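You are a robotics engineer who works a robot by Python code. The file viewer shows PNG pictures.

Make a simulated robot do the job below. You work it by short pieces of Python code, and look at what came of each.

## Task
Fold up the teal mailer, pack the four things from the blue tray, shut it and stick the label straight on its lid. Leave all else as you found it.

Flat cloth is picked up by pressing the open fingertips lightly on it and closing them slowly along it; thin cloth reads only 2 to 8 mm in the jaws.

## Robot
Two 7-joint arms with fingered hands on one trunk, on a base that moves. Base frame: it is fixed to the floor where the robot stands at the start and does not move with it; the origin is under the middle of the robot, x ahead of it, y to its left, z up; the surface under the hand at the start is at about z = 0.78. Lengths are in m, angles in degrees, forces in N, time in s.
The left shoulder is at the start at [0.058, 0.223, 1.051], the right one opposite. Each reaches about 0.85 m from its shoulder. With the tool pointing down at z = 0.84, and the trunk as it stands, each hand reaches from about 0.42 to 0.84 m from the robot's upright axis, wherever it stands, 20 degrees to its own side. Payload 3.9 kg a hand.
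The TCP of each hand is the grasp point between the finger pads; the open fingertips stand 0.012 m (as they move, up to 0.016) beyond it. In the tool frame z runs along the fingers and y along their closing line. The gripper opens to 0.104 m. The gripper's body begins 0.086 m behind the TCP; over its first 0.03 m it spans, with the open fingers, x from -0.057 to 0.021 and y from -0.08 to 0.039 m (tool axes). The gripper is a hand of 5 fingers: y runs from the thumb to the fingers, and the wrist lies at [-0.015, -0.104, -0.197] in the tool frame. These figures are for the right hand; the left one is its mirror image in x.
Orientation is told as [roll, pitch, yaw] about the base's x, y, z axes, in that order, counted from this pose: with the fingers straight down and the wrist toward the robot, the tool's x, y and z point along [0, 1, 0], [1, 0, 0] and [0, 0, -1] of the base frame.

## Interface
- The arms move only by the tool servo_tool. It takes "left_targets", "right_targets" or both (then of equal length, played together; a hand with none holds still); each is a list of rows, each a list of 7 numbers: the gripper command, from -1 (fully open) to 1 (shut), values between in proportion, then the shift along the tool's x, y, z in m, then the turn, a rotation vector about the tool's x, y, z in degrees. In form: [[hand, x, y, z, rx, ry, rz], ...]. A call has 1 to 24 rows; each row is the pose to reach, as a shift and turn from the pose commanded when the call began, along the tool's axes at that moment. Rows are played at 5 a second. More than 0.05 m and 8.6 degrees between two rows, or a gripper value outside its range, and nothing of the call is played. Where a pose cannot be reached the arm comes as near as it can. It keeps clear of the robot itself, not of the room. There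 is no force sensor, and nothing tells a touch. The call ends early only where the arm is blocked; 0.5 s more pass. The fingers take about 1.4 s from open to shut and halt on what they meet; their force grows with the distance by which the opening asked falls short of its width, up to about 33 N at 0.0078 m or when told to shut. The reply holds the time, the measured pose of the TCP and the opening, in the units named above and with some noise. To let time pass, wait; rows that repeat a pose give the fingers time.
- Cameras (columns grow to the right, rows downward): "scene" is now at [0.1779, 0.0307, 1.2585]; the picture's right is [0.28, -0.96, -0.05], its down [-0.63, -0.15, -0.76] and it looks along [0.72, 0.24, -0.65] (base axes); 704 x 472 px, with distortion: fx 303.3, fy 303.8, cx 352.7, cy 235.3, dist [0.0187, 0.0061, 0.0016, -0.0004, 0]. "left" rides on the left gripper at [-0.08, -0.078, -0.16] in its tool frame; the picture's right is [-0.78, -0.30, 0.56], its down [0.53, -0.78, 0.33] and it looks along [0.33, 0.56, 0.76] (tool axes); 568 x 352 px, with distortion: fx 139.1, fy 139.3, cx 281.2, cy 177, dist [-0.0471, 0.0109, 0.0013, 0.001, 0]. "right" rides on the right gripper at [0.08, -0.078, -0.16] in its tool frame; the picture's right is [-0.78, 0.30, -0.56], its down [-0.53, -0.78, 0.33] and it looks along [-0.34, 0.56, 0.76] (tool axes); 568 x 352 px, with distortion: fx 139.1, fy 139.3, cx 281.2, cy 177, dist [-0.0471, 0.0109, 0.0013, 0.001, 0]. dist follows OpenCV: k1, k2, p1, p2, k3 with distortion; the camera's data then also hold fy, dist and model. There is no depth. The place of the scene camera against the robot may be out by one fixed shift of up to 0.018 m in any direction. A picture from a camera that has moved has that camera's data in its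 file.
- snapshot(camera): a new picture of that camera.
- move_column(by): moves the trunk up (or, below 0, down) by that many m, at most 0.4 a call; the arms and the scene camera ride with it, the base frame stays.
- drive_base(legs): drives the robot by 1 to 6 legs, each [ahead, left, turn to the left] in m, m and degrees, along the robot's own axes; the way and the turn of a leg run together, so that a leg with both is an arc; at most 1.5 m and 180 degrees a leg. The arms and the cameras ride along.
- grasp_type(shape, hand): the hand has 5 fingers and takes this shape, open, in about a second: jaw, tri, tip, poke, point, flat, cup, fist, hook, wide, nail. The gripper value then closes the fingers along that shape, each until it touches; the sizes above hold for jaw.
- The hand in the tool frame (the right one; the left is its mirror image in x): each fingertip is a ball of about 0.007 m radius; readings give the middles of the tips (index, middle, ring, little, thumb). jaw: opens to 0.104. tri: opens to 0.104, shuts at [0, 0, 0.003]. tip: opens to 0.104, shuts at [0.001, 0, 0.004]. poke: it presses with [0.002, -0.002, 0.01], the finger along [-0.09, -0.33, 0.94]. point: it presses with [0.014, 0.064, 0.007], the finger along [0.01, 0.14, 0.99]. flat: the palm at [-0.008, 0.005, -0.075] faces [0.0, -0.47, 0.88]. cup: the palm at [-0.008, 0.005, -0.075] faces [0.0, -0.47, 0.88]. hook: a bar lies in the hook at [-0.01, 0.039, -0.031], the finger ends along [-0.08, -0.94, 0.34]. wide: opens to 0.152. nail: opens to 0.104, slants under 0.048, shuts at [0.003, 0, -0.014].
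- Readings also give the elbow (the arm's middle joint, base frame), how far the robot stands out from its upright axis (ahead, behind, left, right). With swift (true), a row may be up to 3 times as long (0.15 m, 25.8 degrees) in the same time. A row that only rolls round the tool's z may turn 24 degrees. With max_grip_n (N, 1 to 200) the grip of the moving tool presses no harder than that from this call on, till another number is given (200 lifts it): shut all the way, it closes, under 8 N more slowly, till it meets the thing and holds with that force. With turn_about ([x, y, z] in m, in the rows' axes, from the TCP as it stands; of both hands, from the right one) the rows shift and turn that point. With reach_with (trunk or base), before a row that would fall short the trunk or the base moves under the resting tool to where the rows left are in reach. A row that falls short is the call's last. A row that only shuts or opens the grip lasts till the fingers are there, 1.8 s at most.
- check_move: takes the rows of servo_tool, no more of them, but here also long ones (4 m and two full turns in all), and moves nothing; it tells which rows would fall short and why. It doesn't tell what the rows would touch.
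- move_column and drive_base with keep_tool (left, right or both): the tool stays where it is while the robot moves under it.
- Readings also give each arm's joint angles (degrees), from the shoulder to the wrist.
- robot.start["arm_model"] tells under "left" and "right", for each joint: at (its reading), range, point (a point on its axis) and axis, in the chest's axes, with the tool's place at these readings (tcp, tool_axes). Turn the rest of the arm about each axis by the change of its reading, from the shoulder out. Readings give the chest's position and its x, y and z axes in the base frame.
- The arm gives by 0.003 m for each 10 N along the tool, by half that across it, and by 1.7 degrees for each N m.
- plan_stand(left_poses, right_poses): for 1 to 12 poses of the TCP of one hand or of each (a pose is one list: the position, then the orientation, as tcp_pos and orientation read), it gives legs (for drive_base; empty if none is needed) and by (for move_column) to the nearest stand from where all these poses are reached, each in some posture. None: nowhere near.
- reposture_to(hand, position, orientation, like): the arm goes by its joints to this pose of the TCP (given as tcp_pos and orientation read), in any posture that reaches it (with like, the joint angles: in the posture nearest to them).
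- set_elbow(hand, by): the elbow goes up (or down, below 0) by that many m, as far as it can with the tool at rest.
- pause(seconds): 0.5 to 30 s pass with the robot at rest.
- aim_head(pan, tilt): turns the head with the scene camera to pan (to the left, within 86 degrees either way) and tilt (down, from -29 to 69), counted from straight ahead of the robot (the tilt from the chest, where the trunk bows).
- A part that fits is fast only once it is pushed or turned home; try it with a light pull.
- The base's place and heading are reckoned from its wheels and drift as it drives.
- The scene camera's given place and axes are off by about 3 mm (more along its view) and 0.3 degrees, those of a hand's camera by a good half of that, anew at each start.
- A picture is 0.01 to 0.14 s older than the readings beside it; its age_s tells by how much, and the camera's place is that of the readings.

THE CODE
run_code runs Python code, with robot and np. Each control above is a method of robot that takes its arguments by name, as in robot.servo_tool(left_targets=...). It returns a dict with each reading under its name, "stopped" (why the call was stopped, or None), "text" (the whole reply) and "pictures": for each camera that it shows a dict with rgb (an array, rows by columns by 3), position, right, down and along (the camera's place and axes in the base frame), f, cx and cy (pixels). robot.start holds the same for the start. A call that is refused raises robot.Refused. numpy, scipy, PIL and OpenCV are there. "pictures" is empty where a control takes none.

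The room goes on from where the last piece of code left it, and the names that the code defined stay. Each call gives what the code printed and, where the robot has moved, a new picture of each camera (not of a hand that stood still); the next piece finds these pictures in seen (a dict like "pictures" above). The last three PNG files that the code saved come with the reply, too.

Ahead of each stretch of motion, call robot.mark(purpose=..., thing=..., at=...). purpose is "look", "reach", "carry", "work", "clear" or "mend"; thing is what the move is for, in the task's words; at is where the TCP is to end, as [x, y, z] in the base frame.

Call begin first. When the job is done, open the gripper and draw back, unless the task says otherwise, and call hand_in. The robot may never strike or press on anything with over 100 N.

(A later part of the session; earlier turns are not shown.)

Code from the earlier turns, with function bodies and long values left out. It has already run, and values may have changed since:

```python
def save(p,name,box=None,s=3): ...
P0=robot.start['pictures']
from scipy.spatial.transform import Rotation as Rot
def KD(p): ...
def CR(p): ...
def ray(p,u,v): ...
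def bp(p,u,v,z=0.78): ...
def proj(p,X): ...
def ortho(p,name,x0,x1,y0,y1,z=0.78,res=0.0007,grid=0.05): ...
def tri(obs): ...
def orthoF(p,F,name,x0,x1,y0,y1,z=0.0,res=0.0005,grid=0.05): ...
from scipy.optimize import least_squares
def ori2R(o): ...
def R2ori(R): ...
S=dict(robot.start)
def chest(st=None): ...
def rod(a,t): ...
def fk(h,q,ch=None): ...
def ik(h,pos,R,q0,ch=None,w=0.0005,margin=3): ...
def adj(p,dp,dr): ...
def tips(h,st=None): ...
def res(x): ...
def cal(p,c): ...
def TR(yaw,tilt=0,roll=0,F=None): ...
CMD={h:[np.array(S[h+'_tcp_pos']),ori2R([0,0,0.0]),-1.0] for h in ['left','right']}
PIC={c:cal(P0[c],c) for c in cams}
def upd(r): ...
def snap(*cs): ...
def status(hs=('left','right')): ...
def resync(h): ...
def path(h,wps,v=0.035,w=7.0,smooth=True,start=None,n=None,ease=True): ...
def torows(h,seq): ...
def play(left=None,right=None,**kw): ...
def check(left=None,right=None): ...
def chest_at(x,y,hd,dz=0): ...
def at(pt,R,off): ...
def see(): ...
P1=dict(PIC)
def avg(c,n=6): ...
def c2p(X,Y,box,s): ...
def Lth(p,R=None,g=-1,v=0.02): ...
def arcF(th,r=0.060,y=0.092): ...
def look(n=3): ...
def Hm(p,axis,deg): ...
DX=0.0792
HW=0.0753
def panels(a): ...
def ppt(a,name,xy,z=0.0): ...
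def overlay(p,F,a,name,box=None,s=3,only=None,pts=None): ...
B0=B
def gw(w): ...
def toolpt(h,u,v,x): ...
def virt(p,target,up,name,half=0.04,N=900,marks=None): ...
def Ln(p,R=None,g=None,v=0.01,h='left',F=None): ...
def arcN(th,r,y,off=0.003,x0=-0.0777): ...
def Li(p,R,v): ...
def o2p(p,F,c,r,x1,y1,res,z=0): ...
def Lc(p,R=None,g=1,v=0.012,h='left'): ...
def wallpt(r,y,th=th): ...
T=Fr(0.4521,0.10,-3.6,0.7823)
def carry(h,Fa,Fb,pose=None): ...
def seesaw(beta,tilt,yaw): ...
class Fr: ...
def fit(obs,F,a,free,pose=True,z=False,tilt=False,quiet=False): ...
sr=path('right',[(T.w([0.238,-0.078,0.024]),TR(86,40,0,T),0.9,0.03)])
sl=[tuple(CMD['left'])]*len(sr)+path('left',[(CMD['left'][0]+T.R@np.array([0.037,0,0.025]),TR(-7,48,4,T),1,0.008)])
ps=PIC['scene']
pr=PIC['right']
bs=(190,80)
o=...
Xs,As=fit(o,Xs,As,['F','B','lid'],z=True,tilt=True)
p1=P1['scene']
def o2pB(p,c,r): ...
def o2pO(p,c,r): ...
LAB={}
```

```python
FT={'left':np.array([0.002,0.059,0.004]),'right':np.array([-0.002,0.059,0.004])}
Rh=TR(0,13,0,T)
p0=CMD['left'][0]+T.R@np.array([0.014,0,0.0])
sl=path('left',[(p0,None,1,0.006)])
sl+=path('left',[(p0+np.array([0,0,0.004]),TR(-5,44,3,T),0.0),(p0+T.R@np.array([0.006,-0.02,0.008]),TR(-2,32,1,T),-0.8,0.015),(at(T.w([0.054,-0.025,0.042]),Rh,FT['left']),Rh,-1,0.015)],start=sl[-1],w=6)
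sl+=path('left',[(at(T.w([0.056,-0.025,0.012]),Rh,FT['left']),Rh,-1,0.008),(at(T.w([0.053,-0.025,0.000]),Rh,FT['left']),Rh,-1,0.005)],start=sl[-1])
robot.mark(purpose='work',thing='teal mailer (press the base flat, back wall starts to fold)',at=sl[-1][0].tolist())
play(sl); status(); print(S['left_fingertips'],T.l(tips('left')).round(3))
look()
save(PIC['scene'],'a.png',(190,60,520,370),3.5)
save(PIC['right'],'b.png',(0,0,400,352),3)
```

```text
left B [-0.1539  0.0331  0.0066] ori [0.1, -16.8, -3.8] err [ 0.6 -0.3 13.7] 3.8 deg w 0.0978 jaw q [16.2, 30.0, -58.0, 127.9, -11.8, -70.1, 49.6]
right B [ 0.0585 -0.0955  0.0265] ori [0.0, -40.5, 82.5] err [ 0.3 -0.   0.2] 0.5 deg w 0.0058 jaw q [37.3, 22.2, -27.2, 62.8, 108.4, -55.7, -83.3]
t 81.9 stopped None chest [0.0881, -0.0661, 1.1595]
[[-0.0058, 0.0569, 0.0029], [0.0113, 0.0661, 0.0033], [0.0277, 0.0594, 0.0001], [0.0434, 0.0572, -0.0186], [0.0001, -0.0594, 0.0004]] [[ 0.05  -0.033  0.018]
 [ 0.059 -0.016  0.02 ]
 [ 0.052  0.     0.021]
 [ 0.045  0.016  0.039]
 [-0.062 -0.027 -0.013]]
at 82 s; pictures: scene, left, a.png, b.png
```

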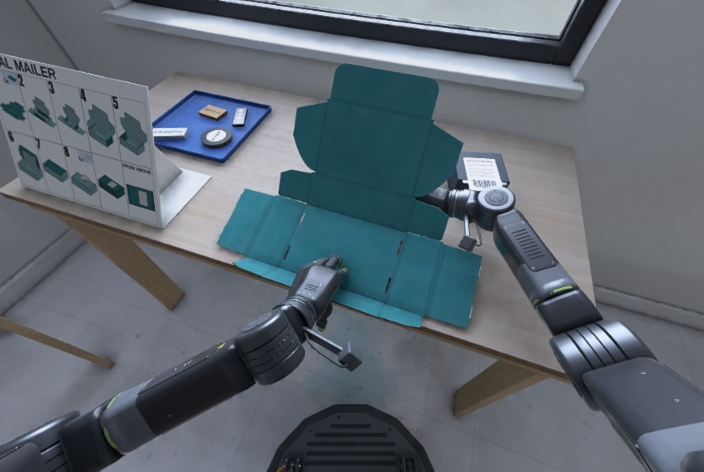

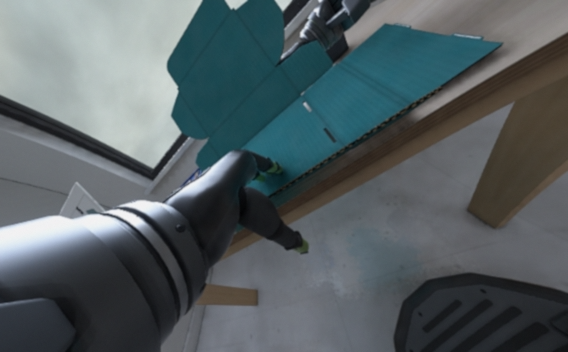

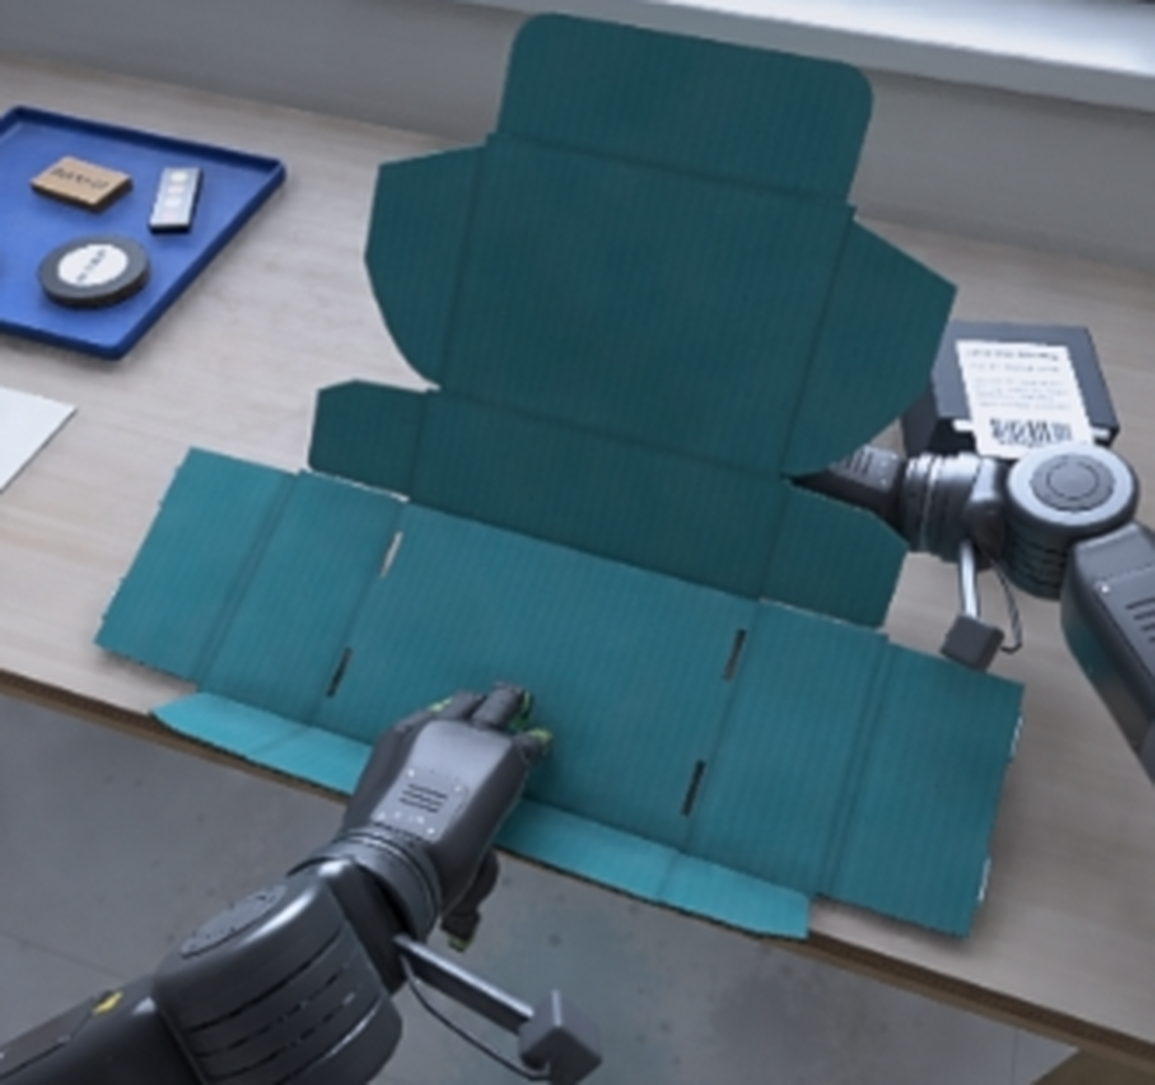

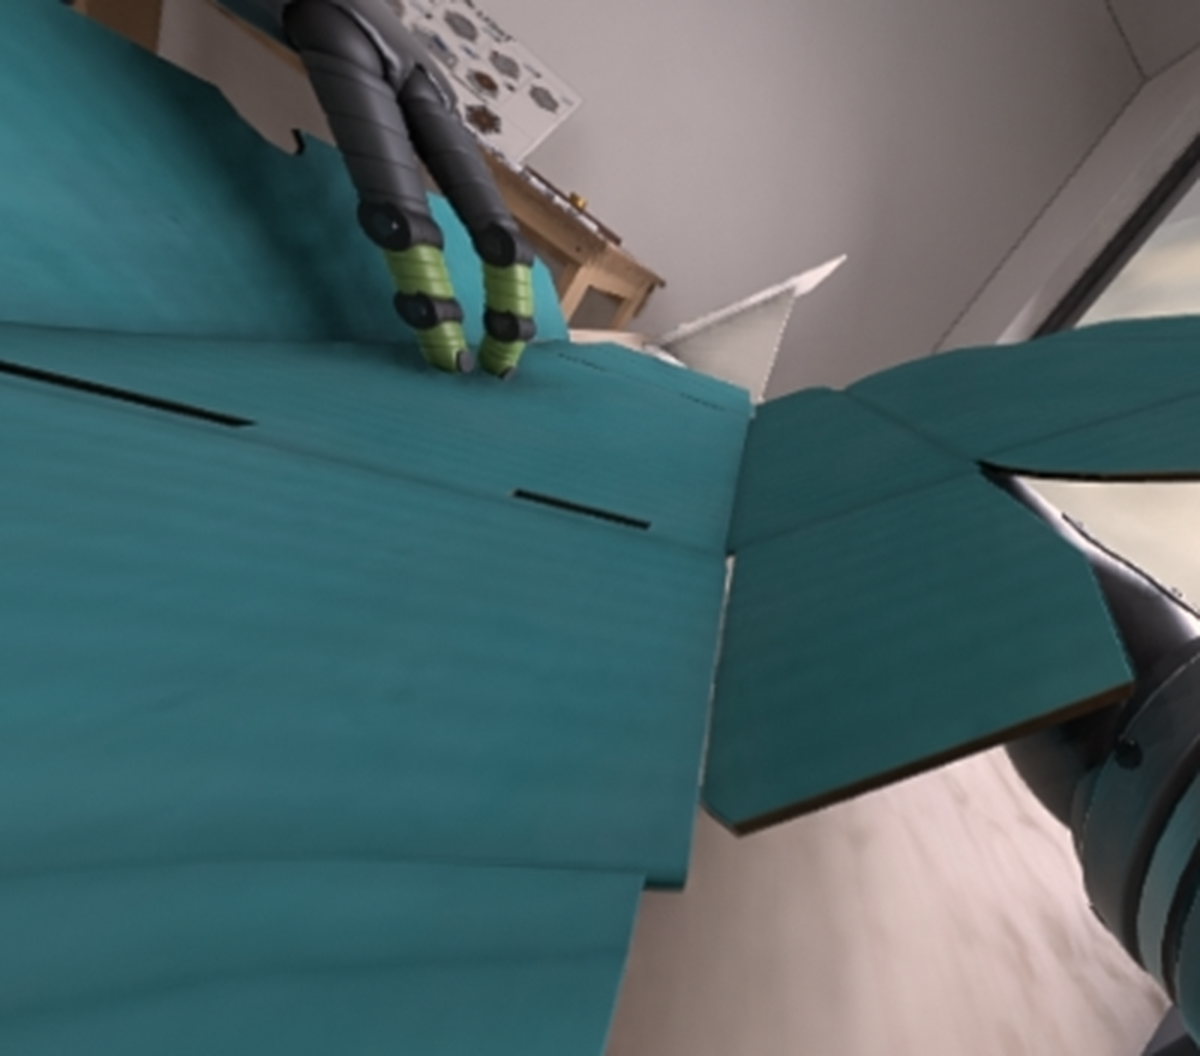

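```python
ps=PIC['scene']; pr=PIC['right']; bs=(190,60)
o=[(ps,c2p(a,b,bs,3.5),k,xy) for a,b,k,xy in [(391,553,'base',(0.042,0.1143)),(735,654,'base',(0.042,-0.1143)),(693,787,'base',(-0.042,-0.1143)),(339,672,'base',(-0.042,0.1143)),(191,448,'iL',(0.0735,0.2755)),(94,642,'iL',(-0.0735,0.2755)),(1023,686,'iR',(0.0735,-0.2755)),(967,937,'iR',(-0.0735,-0.2755)),(381,165,'dL',(0.279,0.175)),(956,288,'dR',(0.279,-0.175)),(152,712,'eFL',(-0.1355,0.1916)),(807,936,'eFR',(-0.1355,-0.1916)),(907,543,'eBR',(0.1355,-0.1916)),(318,391,'eBL',(0.1355,0.1916))]]
o+=[(pr,c2p(a,b,(0,0),3),k,xy) for a,b,k,xy in [(582,509,'base',(0.042,-0.1143)),(1132,682,'eBR',(0.1355,-0.1916)),(683,885,'oR',(0.079,-0.1955))]]
o+=[(PIC['left'],(502,42),'iR',(-0.0735,-0.2755)),(PIC['left'],(385,24),'iR',(0.0735,-0.2755))]
Xs,As=fit(o,Xs,As,['F','B','lid'],z=True,tilt=True)
for k,xy in [('base',(-DX,-0.12)),('base',(-DX,0.12)),('base',(DX,0)),('F',(-DX-HW,0))]: print(k,xy,T.l(Xs.w(ppt(As,k,xy))).round(4))
print(Xs.l(tips('left')).round(3))
```

```text
pose [0.5478 0.0816 0.8076] T [ 0.0967 -0.0124  0.0253] yaw -4.32 pitch 16.5 roll 0.0 {'F': 58.9, 'B': 37.5, 'lid': -5.4} res [0.2, 0.0, 0.4, -0.2, 0.7, -0.4, 0.2, -0.1, 1.2, 0.7, -0.3, 0.7, 0.1, -0.7, 0.9, -0.4, 0.1, 0.2, 0.3, -0.5, -1.3, -0.4, 0.4, 0.2, 0.4, 0.7, 0.2, 0.2, 1.3, 0.2, 0.4, 0.0, -0.6, -0.4, 0.9, 1.0, -0.8, 0.9]
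base (-0.0792, -0.12) [ 0.0193 -0.1314  0.0029]
base (-0.0792, 0.12) [0.0223 0.1085 0.0029]
base (0.0792, 0) [ 0.1727 -0.0133  0.0478]
F (-0.15450000000000003, 0) [-0.0337 -0.0108  0.0534]
[[-0.046 -0.021  0.006]
 [-0.037 -0.004  0.006]
 [-0.044  0.012  0.009]
 [-0.046  0.028  0.028]
 [-0.163 -0.017  0.008]]
at 82 s; pictures: none, as the robot has not moved
```

```python
Rr=CMD['right'][1]
wps=[(T.w([x,-0.078,z]),Rr,0.9,v) for x,z,v in [(0.222,0.042,0.010),(0.203,0.07,0.012),(0.170,0.098,0.012),(0.145,0.091,0.012),(0.133,0.068,0.010)]]
sr=path('right',wps)
robot.mark(purpose='work',thing='teal mailer back wall',at=sr[-1][0].tolist())
play(right=sr); status(); print(T.l(tips('left')).round(3))
look()
Xf=Fr(*T.w([0.100,-0.012,0])[:2],-4.3,0.7823)
overlay(PIC['scene'],Xf,{'F':60,'B':135},'a.png',(190,130,560,440),3.2)
overlay(PIC['right'],Xf,{'F':60,'B':135},'b.png',(0,0,400,352),3)
```

```text
left B [-0.1536  0.0334 -0.0009] ori [0.2, -14.2, -3.8] err [0.8 0.1 6.2] 1.2 deg w 0.1038 jaw q [16.9, 29.7, -57.9, 126.5, -9.1, -71.0, 48.9]
right B [-0.04   -0.0606  0.0712] ori [-0.1, -40.5, 82.5] err [0.8 0.2 0.9] 0.5 deg w 0.0061 jaw q [24.6, 32.8, -30.9, 96.9, 99.5, -42.3, -61.8]
t 85.8 stopped None chest [0.0888, -0.0653, 1.1601]
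[[ 0.054 -0.034  0.009]
 [ 0.055 -0.016  0.009]
 [ 0.053  0.001  0.011]
 [ 0.046  0.016  0.029]
 [-0.062 -0.027 -0.02 ]]
at 86 s; pictures: scene, right, left, a.png, b.png
```

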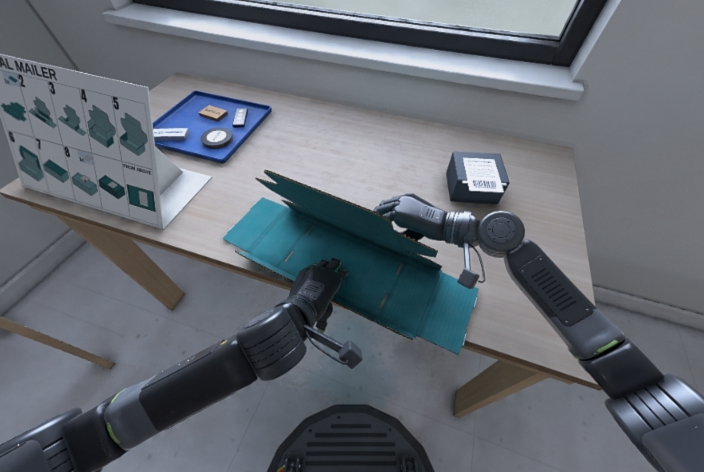

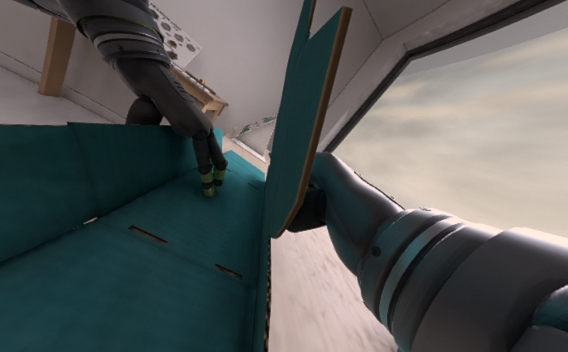

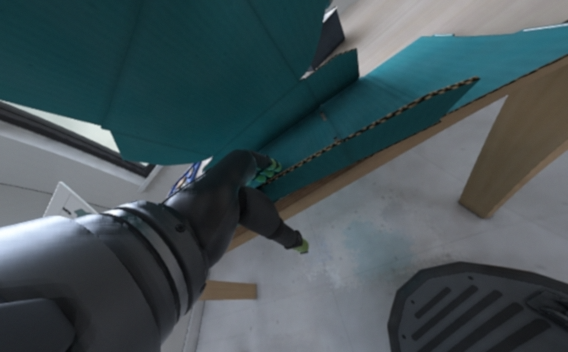

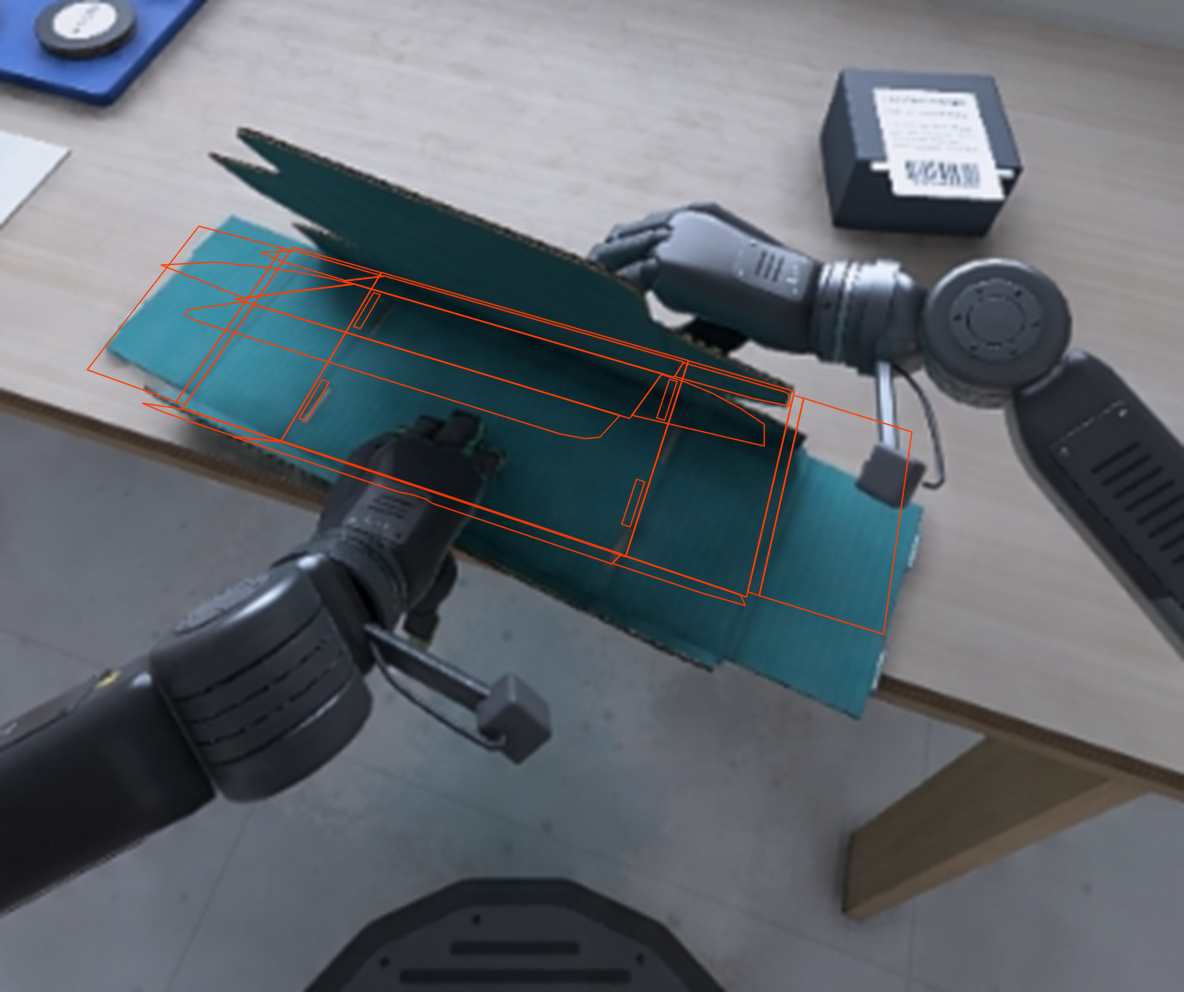

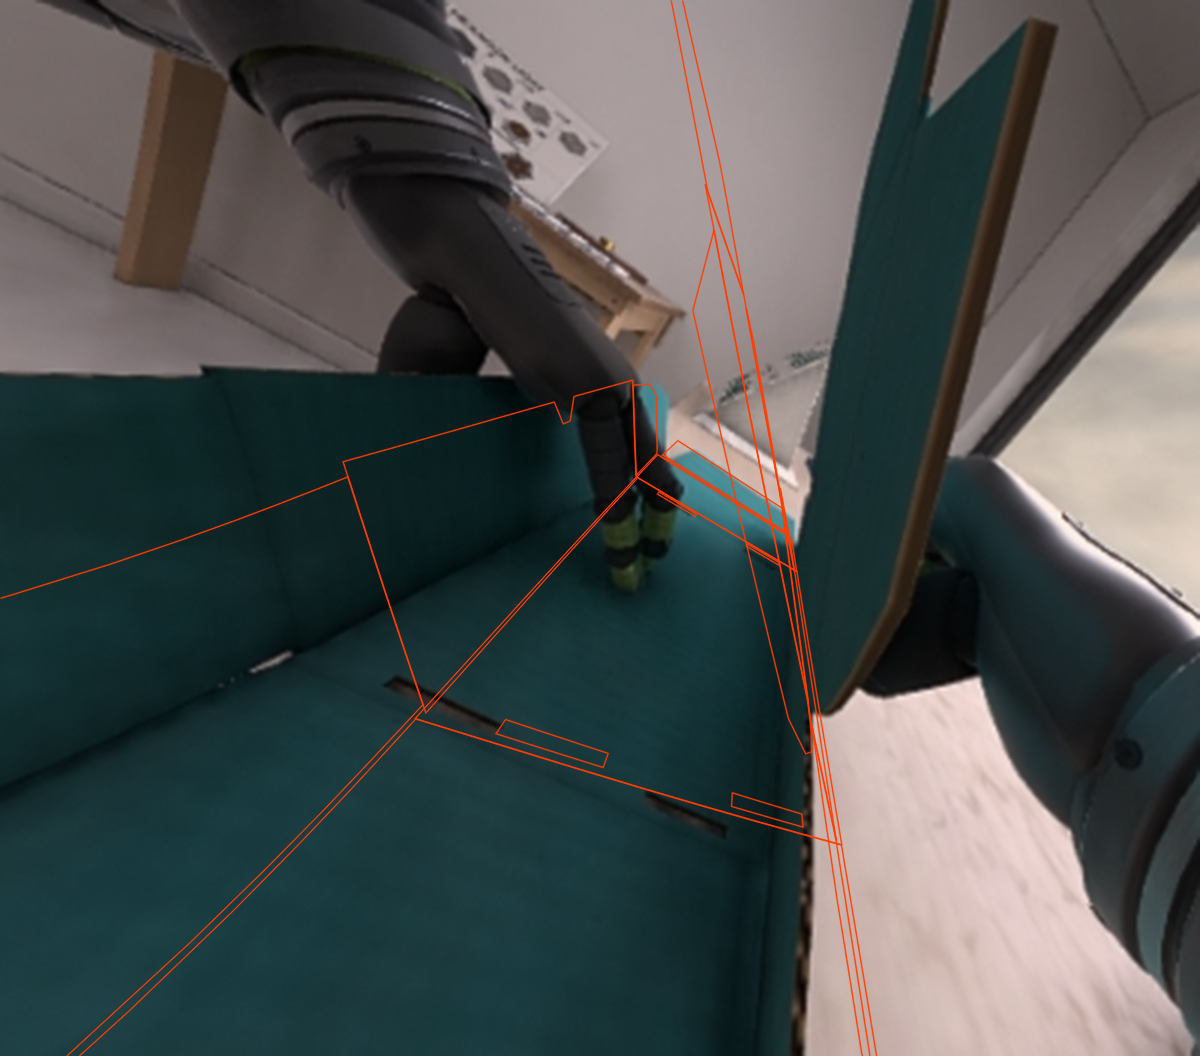

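```python
ps=PIC['scene']; pr=PIC['right']; pl=PIC['left']; bs=(190,130)
o=[(ps,c2p(a,b,bs,3.2),k,xy) for a,b,k,xy in [(233,215,'iL',(0.0735,0.2755)),(106,348,'iL',(-0.0735,0.2755)),(922,506,'iR',(0.0735,-0.2755)),(859,717,'iR',(-0.0735,-0.2755)),(211,153,'dL',(0.279,0.175)),(792,388,'dR',(0.279,-0.175)),(713,667,'eFR',(-0.1355,-0.1916)),(805,439,'eBR',(0.1355,-0.1916)),(294,226,'eBL',(0.1355,0.1916))]]
o+=[(pr,c2p(a,b,(0,0),3),k,xy) for a,b,k,xy in [(686,814,'base',(0.042,-0.1143)),(1029,18,'dR',(0.279,-0.175)),(202,367,'F',(-0.1545,-0.117))]]
o+=[(pl,(357.5,48),'eBR',(0.1355,-0.1916)),(pl,(479,78),'eFR',(-0.1355,-0.1916))]
X,A=fit(o,Xf,{'F':60,'B':115},['F','B','lid'])
for k,xy in [('base',(-DX,-0.12)),('base',(-DX,0.12)),('base',(DX,0)),('F',(-DX-HW,0))]: print(k,xy,T.l(X.w(ppt(A,k,xy))).round(4))
print(X.l(tips('left')).round(3)); print(X.l(tips('right')).round(3))
overlay(pr,X,A,'b.png',(0,0,400,352),3); overlay(pl,X,A,'a.png',(100,0,568,300),2.5)
```

```text
pose [0.5336 0.0763 0.7823] T [ 0.0828 -0.0185  0.    ] yaw -11.83 pitch 0.0 roll 0.0 {'F': 60.8, 'B': 115.5, 'lid': 2.8} res [-0.4, 0.4, -0.9, 0.1, 0.9, 0.2, 0.8, 0.5, -1.7, 1.3, -0.3, 1.3, -0.1, 0.9, 0.2, -0.6, -0.5, -0.3, 2.0, 1.6, 0.7, -0.5, 1.6, 0.0, -1.2, 1.1, 1.2, 1.6]
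base (-0.0792, -0.12) [-0.0127 -0.1259  0.    ]
base (-0.0792, 0.12) [0.0216 0.1116 0.    ]
base (0.0792, 0) [ 0.1612 -0.0298  0.    ]
F (-0.15450000000000003, 0) [-0.0308 -0.0021  0.0651]
[[-0.027 -0.02   0.009]
 [-0.027 -0.002  0.009]
 [-0.032  0.015  0.011]
 [-0.041  0.029  0.029]
 [-0.143 -0.029 -0.02 ]]
[[ 0.052 -0.042  0.072]
 [ 0.069 -0.041  0.072]
 [ 0.085 -0.042  0.075]
 [ 0.101 -0.046  0.086]
 [ 0.06  -0.057  0.06 ]]
at 86 s; pictures: b.png, a.png
```

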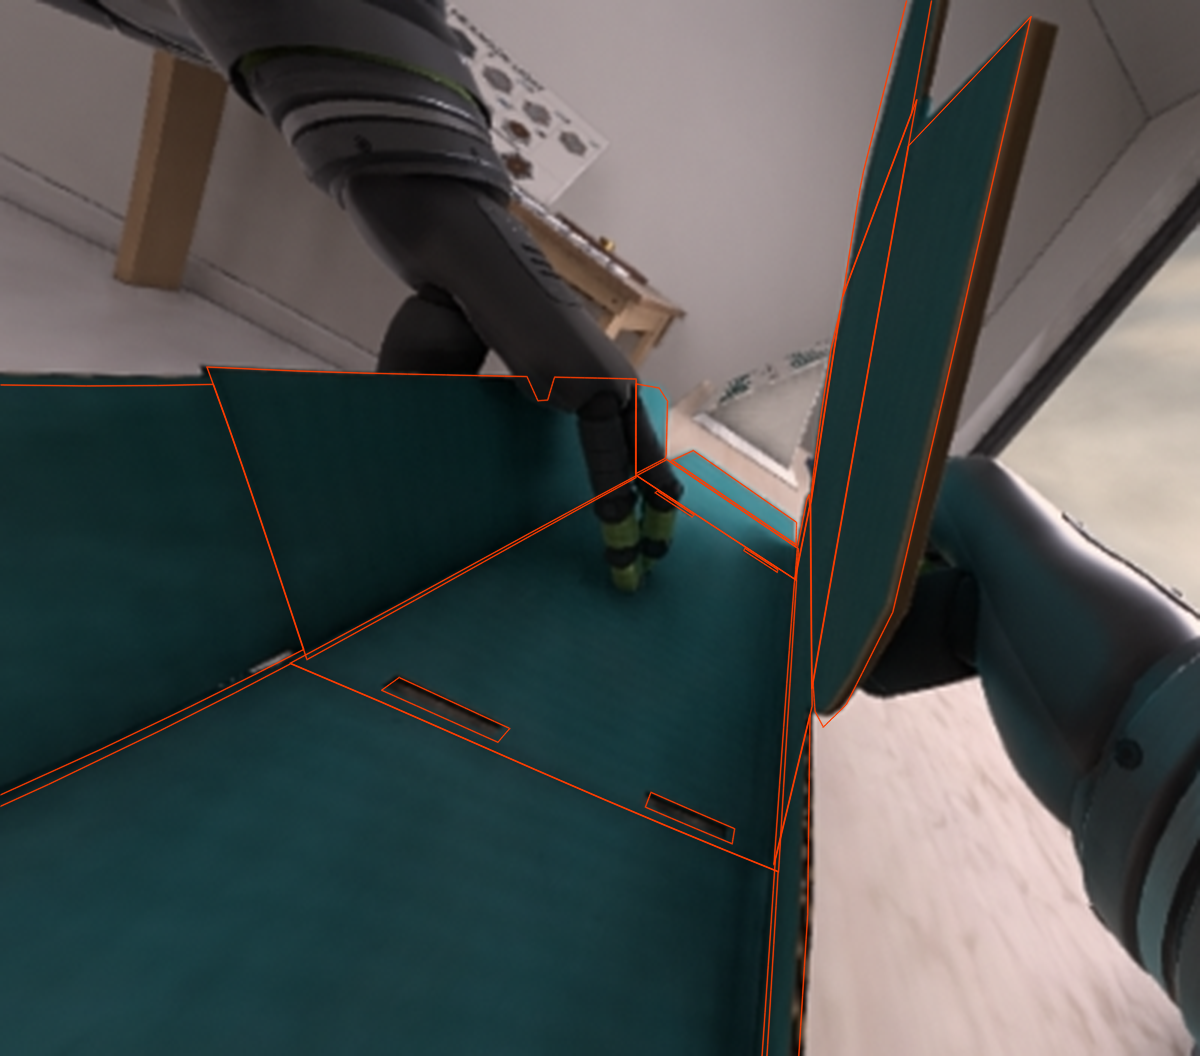

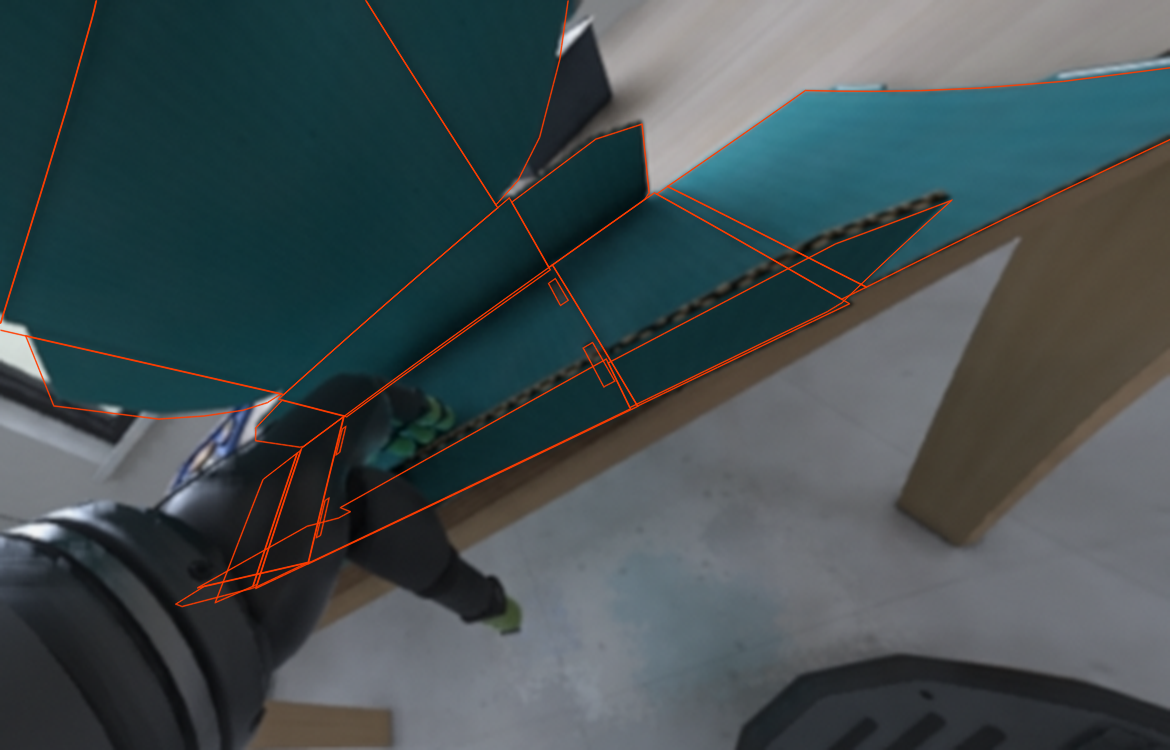

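```python
y0=X.l(CMD['right'][0])[1]; print(X.l(CMD['right'][0]))
sl=path('left',[(CMD['left'][0]+np.array([0,0,-0.006]),None,None,0.003)])
wps=[(CMD['right'][0],None,0.9)]
sr=[tuple(CMD['right'])]*2+path('right',[(X.w([x,y0,z]),None,0.9,0.006) for x,z in [(0.046,0.064),(0.033,0.059),(0.025,0.044)]])
robot.mark(purpose='work',thing='teal mailer back wall',at=sr[-1][0].tolist())
play(sl,sr); status(); print(X.l(tips('left')).round(3))
look()
overlay(PIC['scene'],X,{'F':60,'B':152,'lid':-20},'a.png',(190,130,560,440),3.2)
overlay(PIC['right'],X,{'F':60,'B':152,'lid':-20},'b.png',(0,0,400,352),3)
```

```text
[ 0.05817835 -0.05171432  0.068     ]
left B [-0.1536  0.033  -0.003 ] ori [0.2, -15.4, -3.6] err [ 0.9 -0.3 10.1] 2.4 deg w 0.1014 jaw q [16.2, 29.7, -58.0, 126.2, -11.0, -69.6, 49.6]
right B [-0.0654 -0.0523  0.0529] ori [-1.1, -40.6, 82.6] err [ 6.5 -5.6  6.6] 1.2 deg w 0.0066 jaw q [20.1, 33.8, -32.5, 100.5, 98.0, -38.1, -62.9]
t 88.5 stopped None chest [0.0883, -0.0656, 1.1599]
[[-0.027 -0.019  0.007]
 [-0.029 -0.002  0.007]
 [-0.032  0.014  0.01 ]
 [-0.042  0.029  0.028]
 [-0.142 -0.03  -0.023]]
at 89 s; pictures: scene, right, a.png, b.png
```

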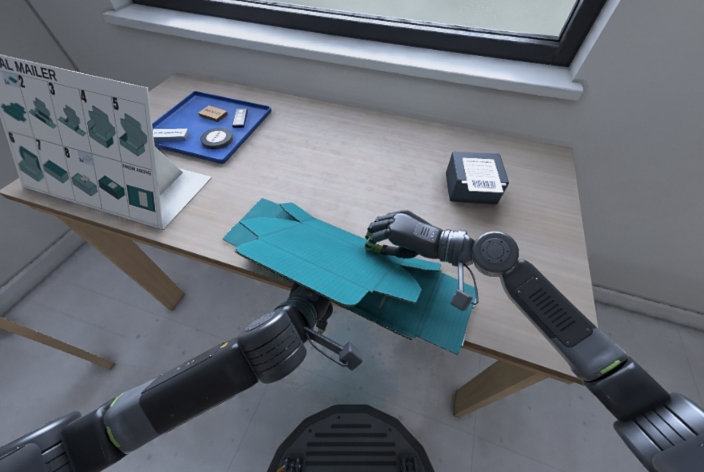

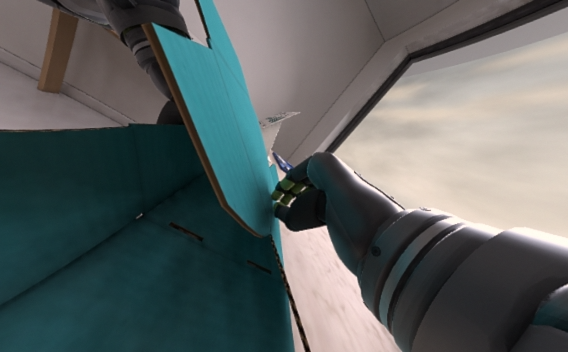

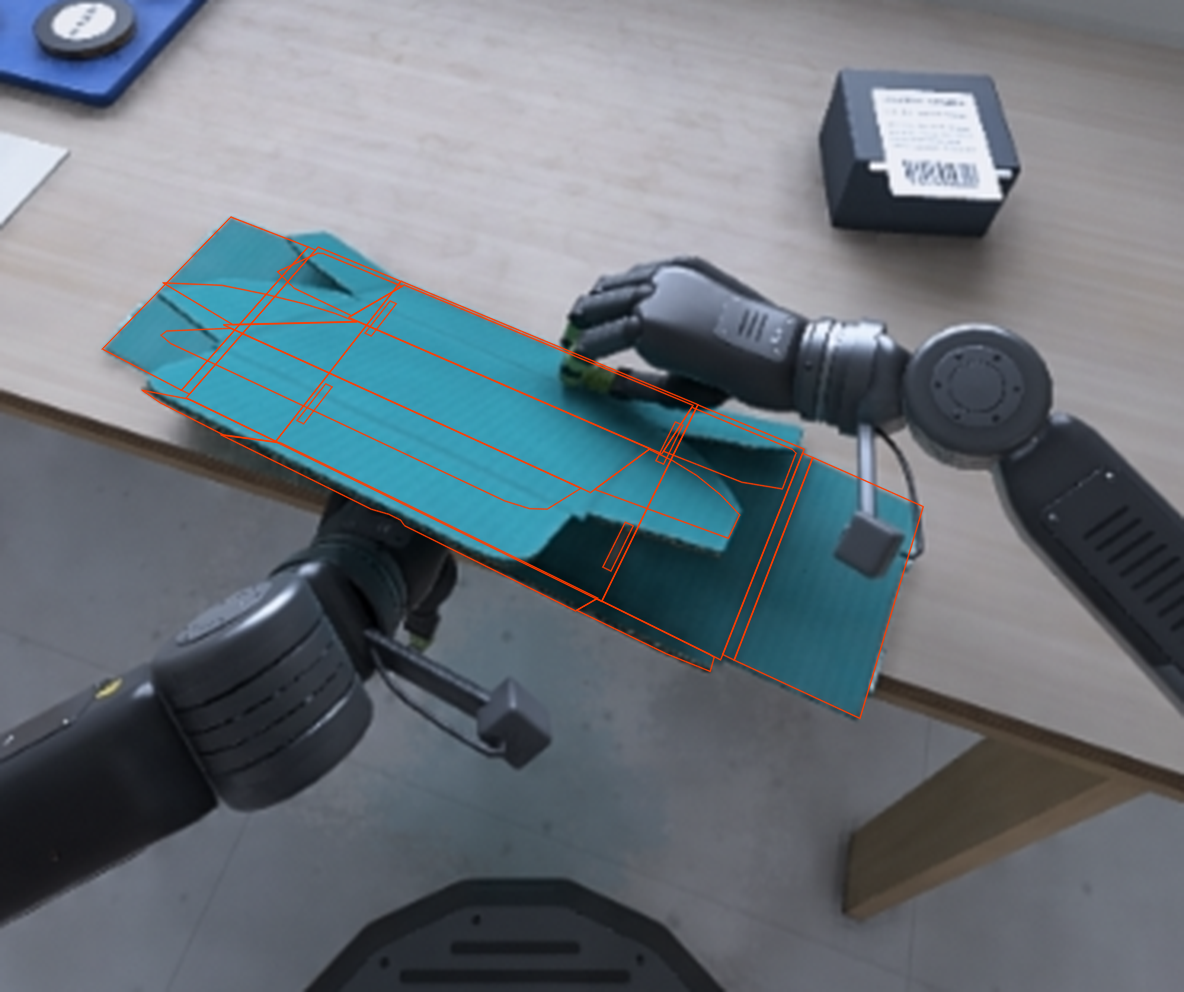

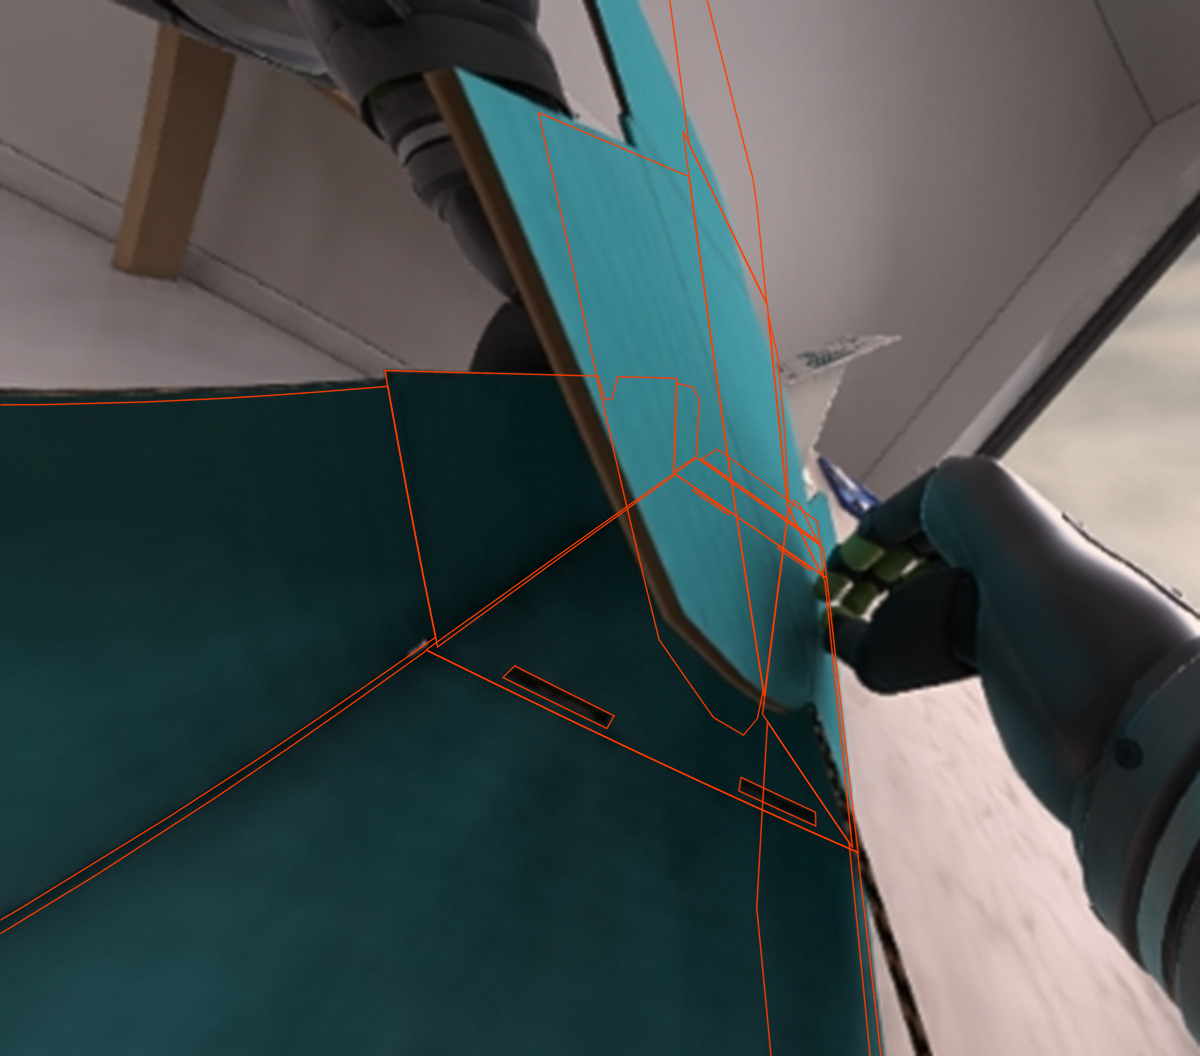

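```python
ps=PIC['scene']; pr=PIC['right']; pl=PIC['left']; bs=(190,130)
o=[(ps,c2p(a,b,bs,3.2),k,xy) for a,b,k,xy in [(158,292,'dL',(0.279,0.175,-0.002)),(724,549,'dR',(0.279,-0.175,-0.002)),(797,447,'eBR',(0.1355,-0.1916,-0.002)),(286,237,'eBL',(0.1355,0.1916,-0.002))]]
o+=[(pr,c2p(a,b,(0,0),3),k,xy) for a,b,k,xy in [(455,67,'dR',(0.279,-0.175,-0.003)),(683,615,'dR',(0.222,-0.175,-0.003)),(812,707,'B',(0.1545,-0.117,-0.002)),(637,147,'dR',(0.300,-0.109,-0.003))]]
_,A2=fit(o,X,{'F':60,'B':138},['B','lid'],pose=False)
overlay(pr,X,A2,'b.png',(0,0,400,352),3); overlay(pl,X,A2,'a.png',(0,0,568,352),2.2)
```

```text
pose [0.5336 0.0763 0.7823] T [ 0.0828 -0.0185  0.    ] yaw -11.83 pitch 0.0 roll 0.0 {'B': 140.5, 'lid': 2.5} res [-0.1, 0.8, -0.5, 1.1, -2.2, 7.5, -1.7, 5.6, 1.8, 7.5, 2.2, 1.3, 0.1, -2.8, 1.6, 8.2]
at 89 s; pictures: b.png, a.png
```

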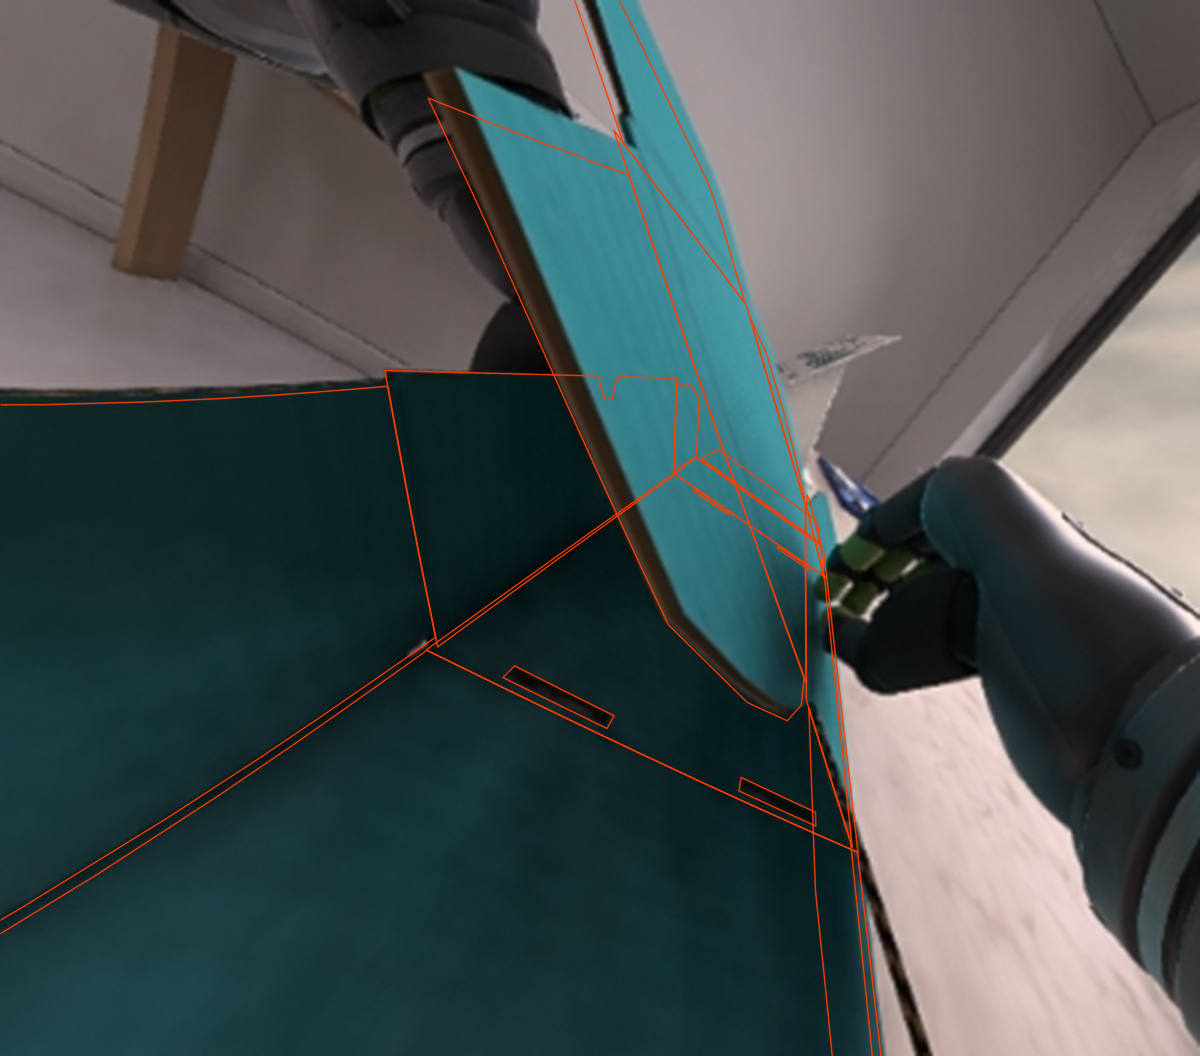

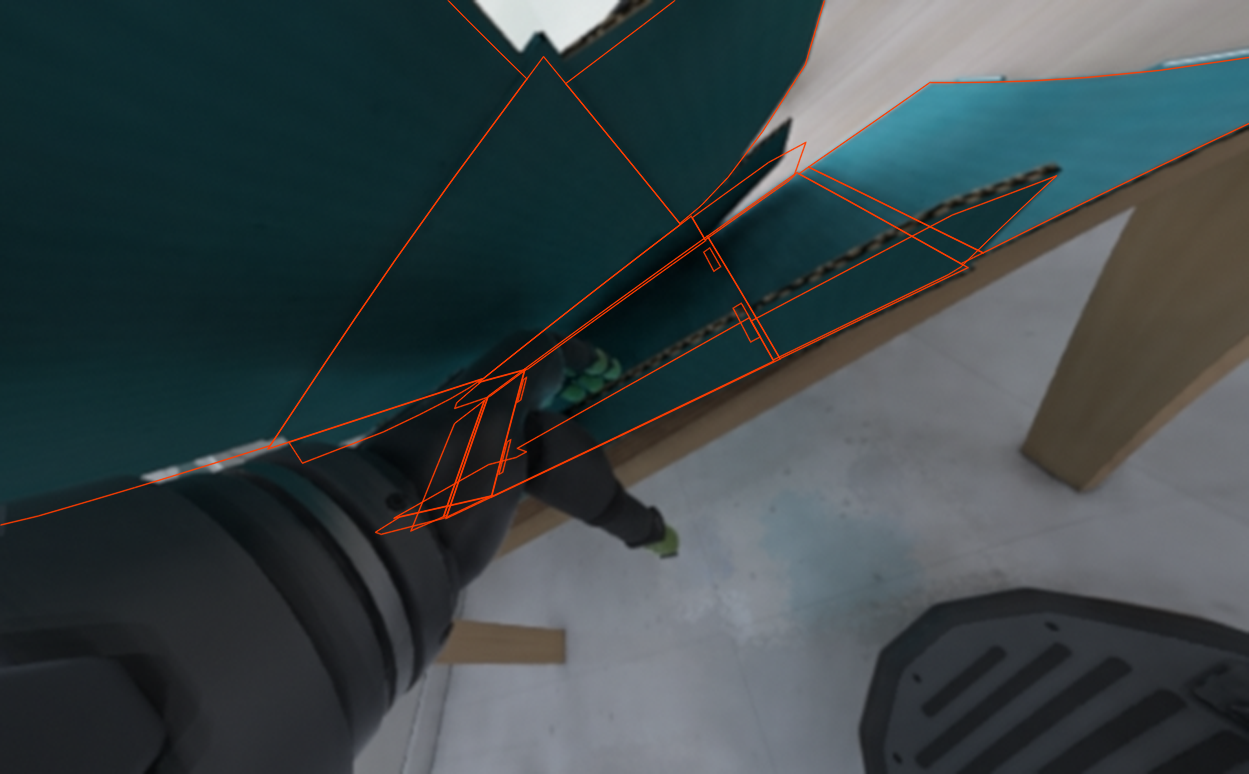

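```python
sr=path('right',[(X.w([0.0335,y0,0.0555]),None,0.9,0.006)])
sl=path('left',[(CMD['left'][0]+np.array([0,0,0.002]),None,None,0.003)])
play(sl,sr); status()
upd(robot.pause(seconds=25)); status()
wps=[(X.w([x,y0+dy,z]),None,0.9,0.014) for x,dy,z in [(0.05,0,0.068),(0.085,0,0.066),(0.125,-0.005,0.05),(0.165,-0.03,0.04)]]
sr=path('right',wps)
robot.mark(purpose='clear',thing='teal mailer back wall',at=sr[-1][0].tolist())
play(right=sr); status()
look()
overlay(PIC['scene'],X,{'F':60,'B':70},'a.png',(190,40,560,400),3)
overlay(PIC['right'],X,{'F':60,'B':70},'b.png',(0,0,450,352),2.6)
```

```text
left B [-0.1536  0.0346 -0.0011] ori [0.1, -15.4, -3.7] err [ 0.5  1.2 10. ] 2.4 deg w 0.1014 jaw q [16.4, 29.7, -58.0, 126.4, -10.7, -70.0, 49.4]
right B [-0.0579 -0.051   0.0611] ori [-0.7, -40.5, 82.6] err [ 5.1 -0.6  3.3] 0.8 deg w 0.0055 jaw q [21.7, 33.7, -32.5, 100.1, 98.0, -38.9, -61.7]
t 89.9 stopped None chest [0.0888, -0.0639, 1.1609]
left B [-0.1537  0.0329 -0.002 ] ori [0.2, -15.1, -3.9] err [ 0.9 -0.4  9.1] 2.1 deg w 0.1014 jaw q [16.3, 29.7, -58.0, 126.4, -10.5, -70.0, 49.3]
right B [-0.0619 -0.0513  0.0603] ori [-0.4, -40.5, 82.5] err [ 1.3 -2.   2.5] 0.6 deg w 0.0062 jaw q [21.5, 33.8, -32.6, 100.1, 98.0, -39.0, -61.5]
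t 114.9 stopped None chest [0.0876, -0.0648, 1.1603]
left B [-0.1534  0.0328 -0.0015] ori [0.2, -15.1, -3.9] err [ 1.2 -0.5  9.6] 2.1 deg w 0.1014 jaw q [16.4, 29.7, -58.0, 126.4, -10.6, -70.0, 49.3]
right B [ 0.0422 -0.1381  0.0418] ori [-0.1, -40.3, 82.5] err [ 2.6 -0.7 -0.5] 0.3 deg w 0.007 jaw q [34.7, 27.9, -25.1, 68.1, 110.4, -57.9, -81.5]
t 117.6 stopped None chest [0.0881, -0.0647, 1.1603]
at 118 s; pictures: scene, right, a.png, b.png
```

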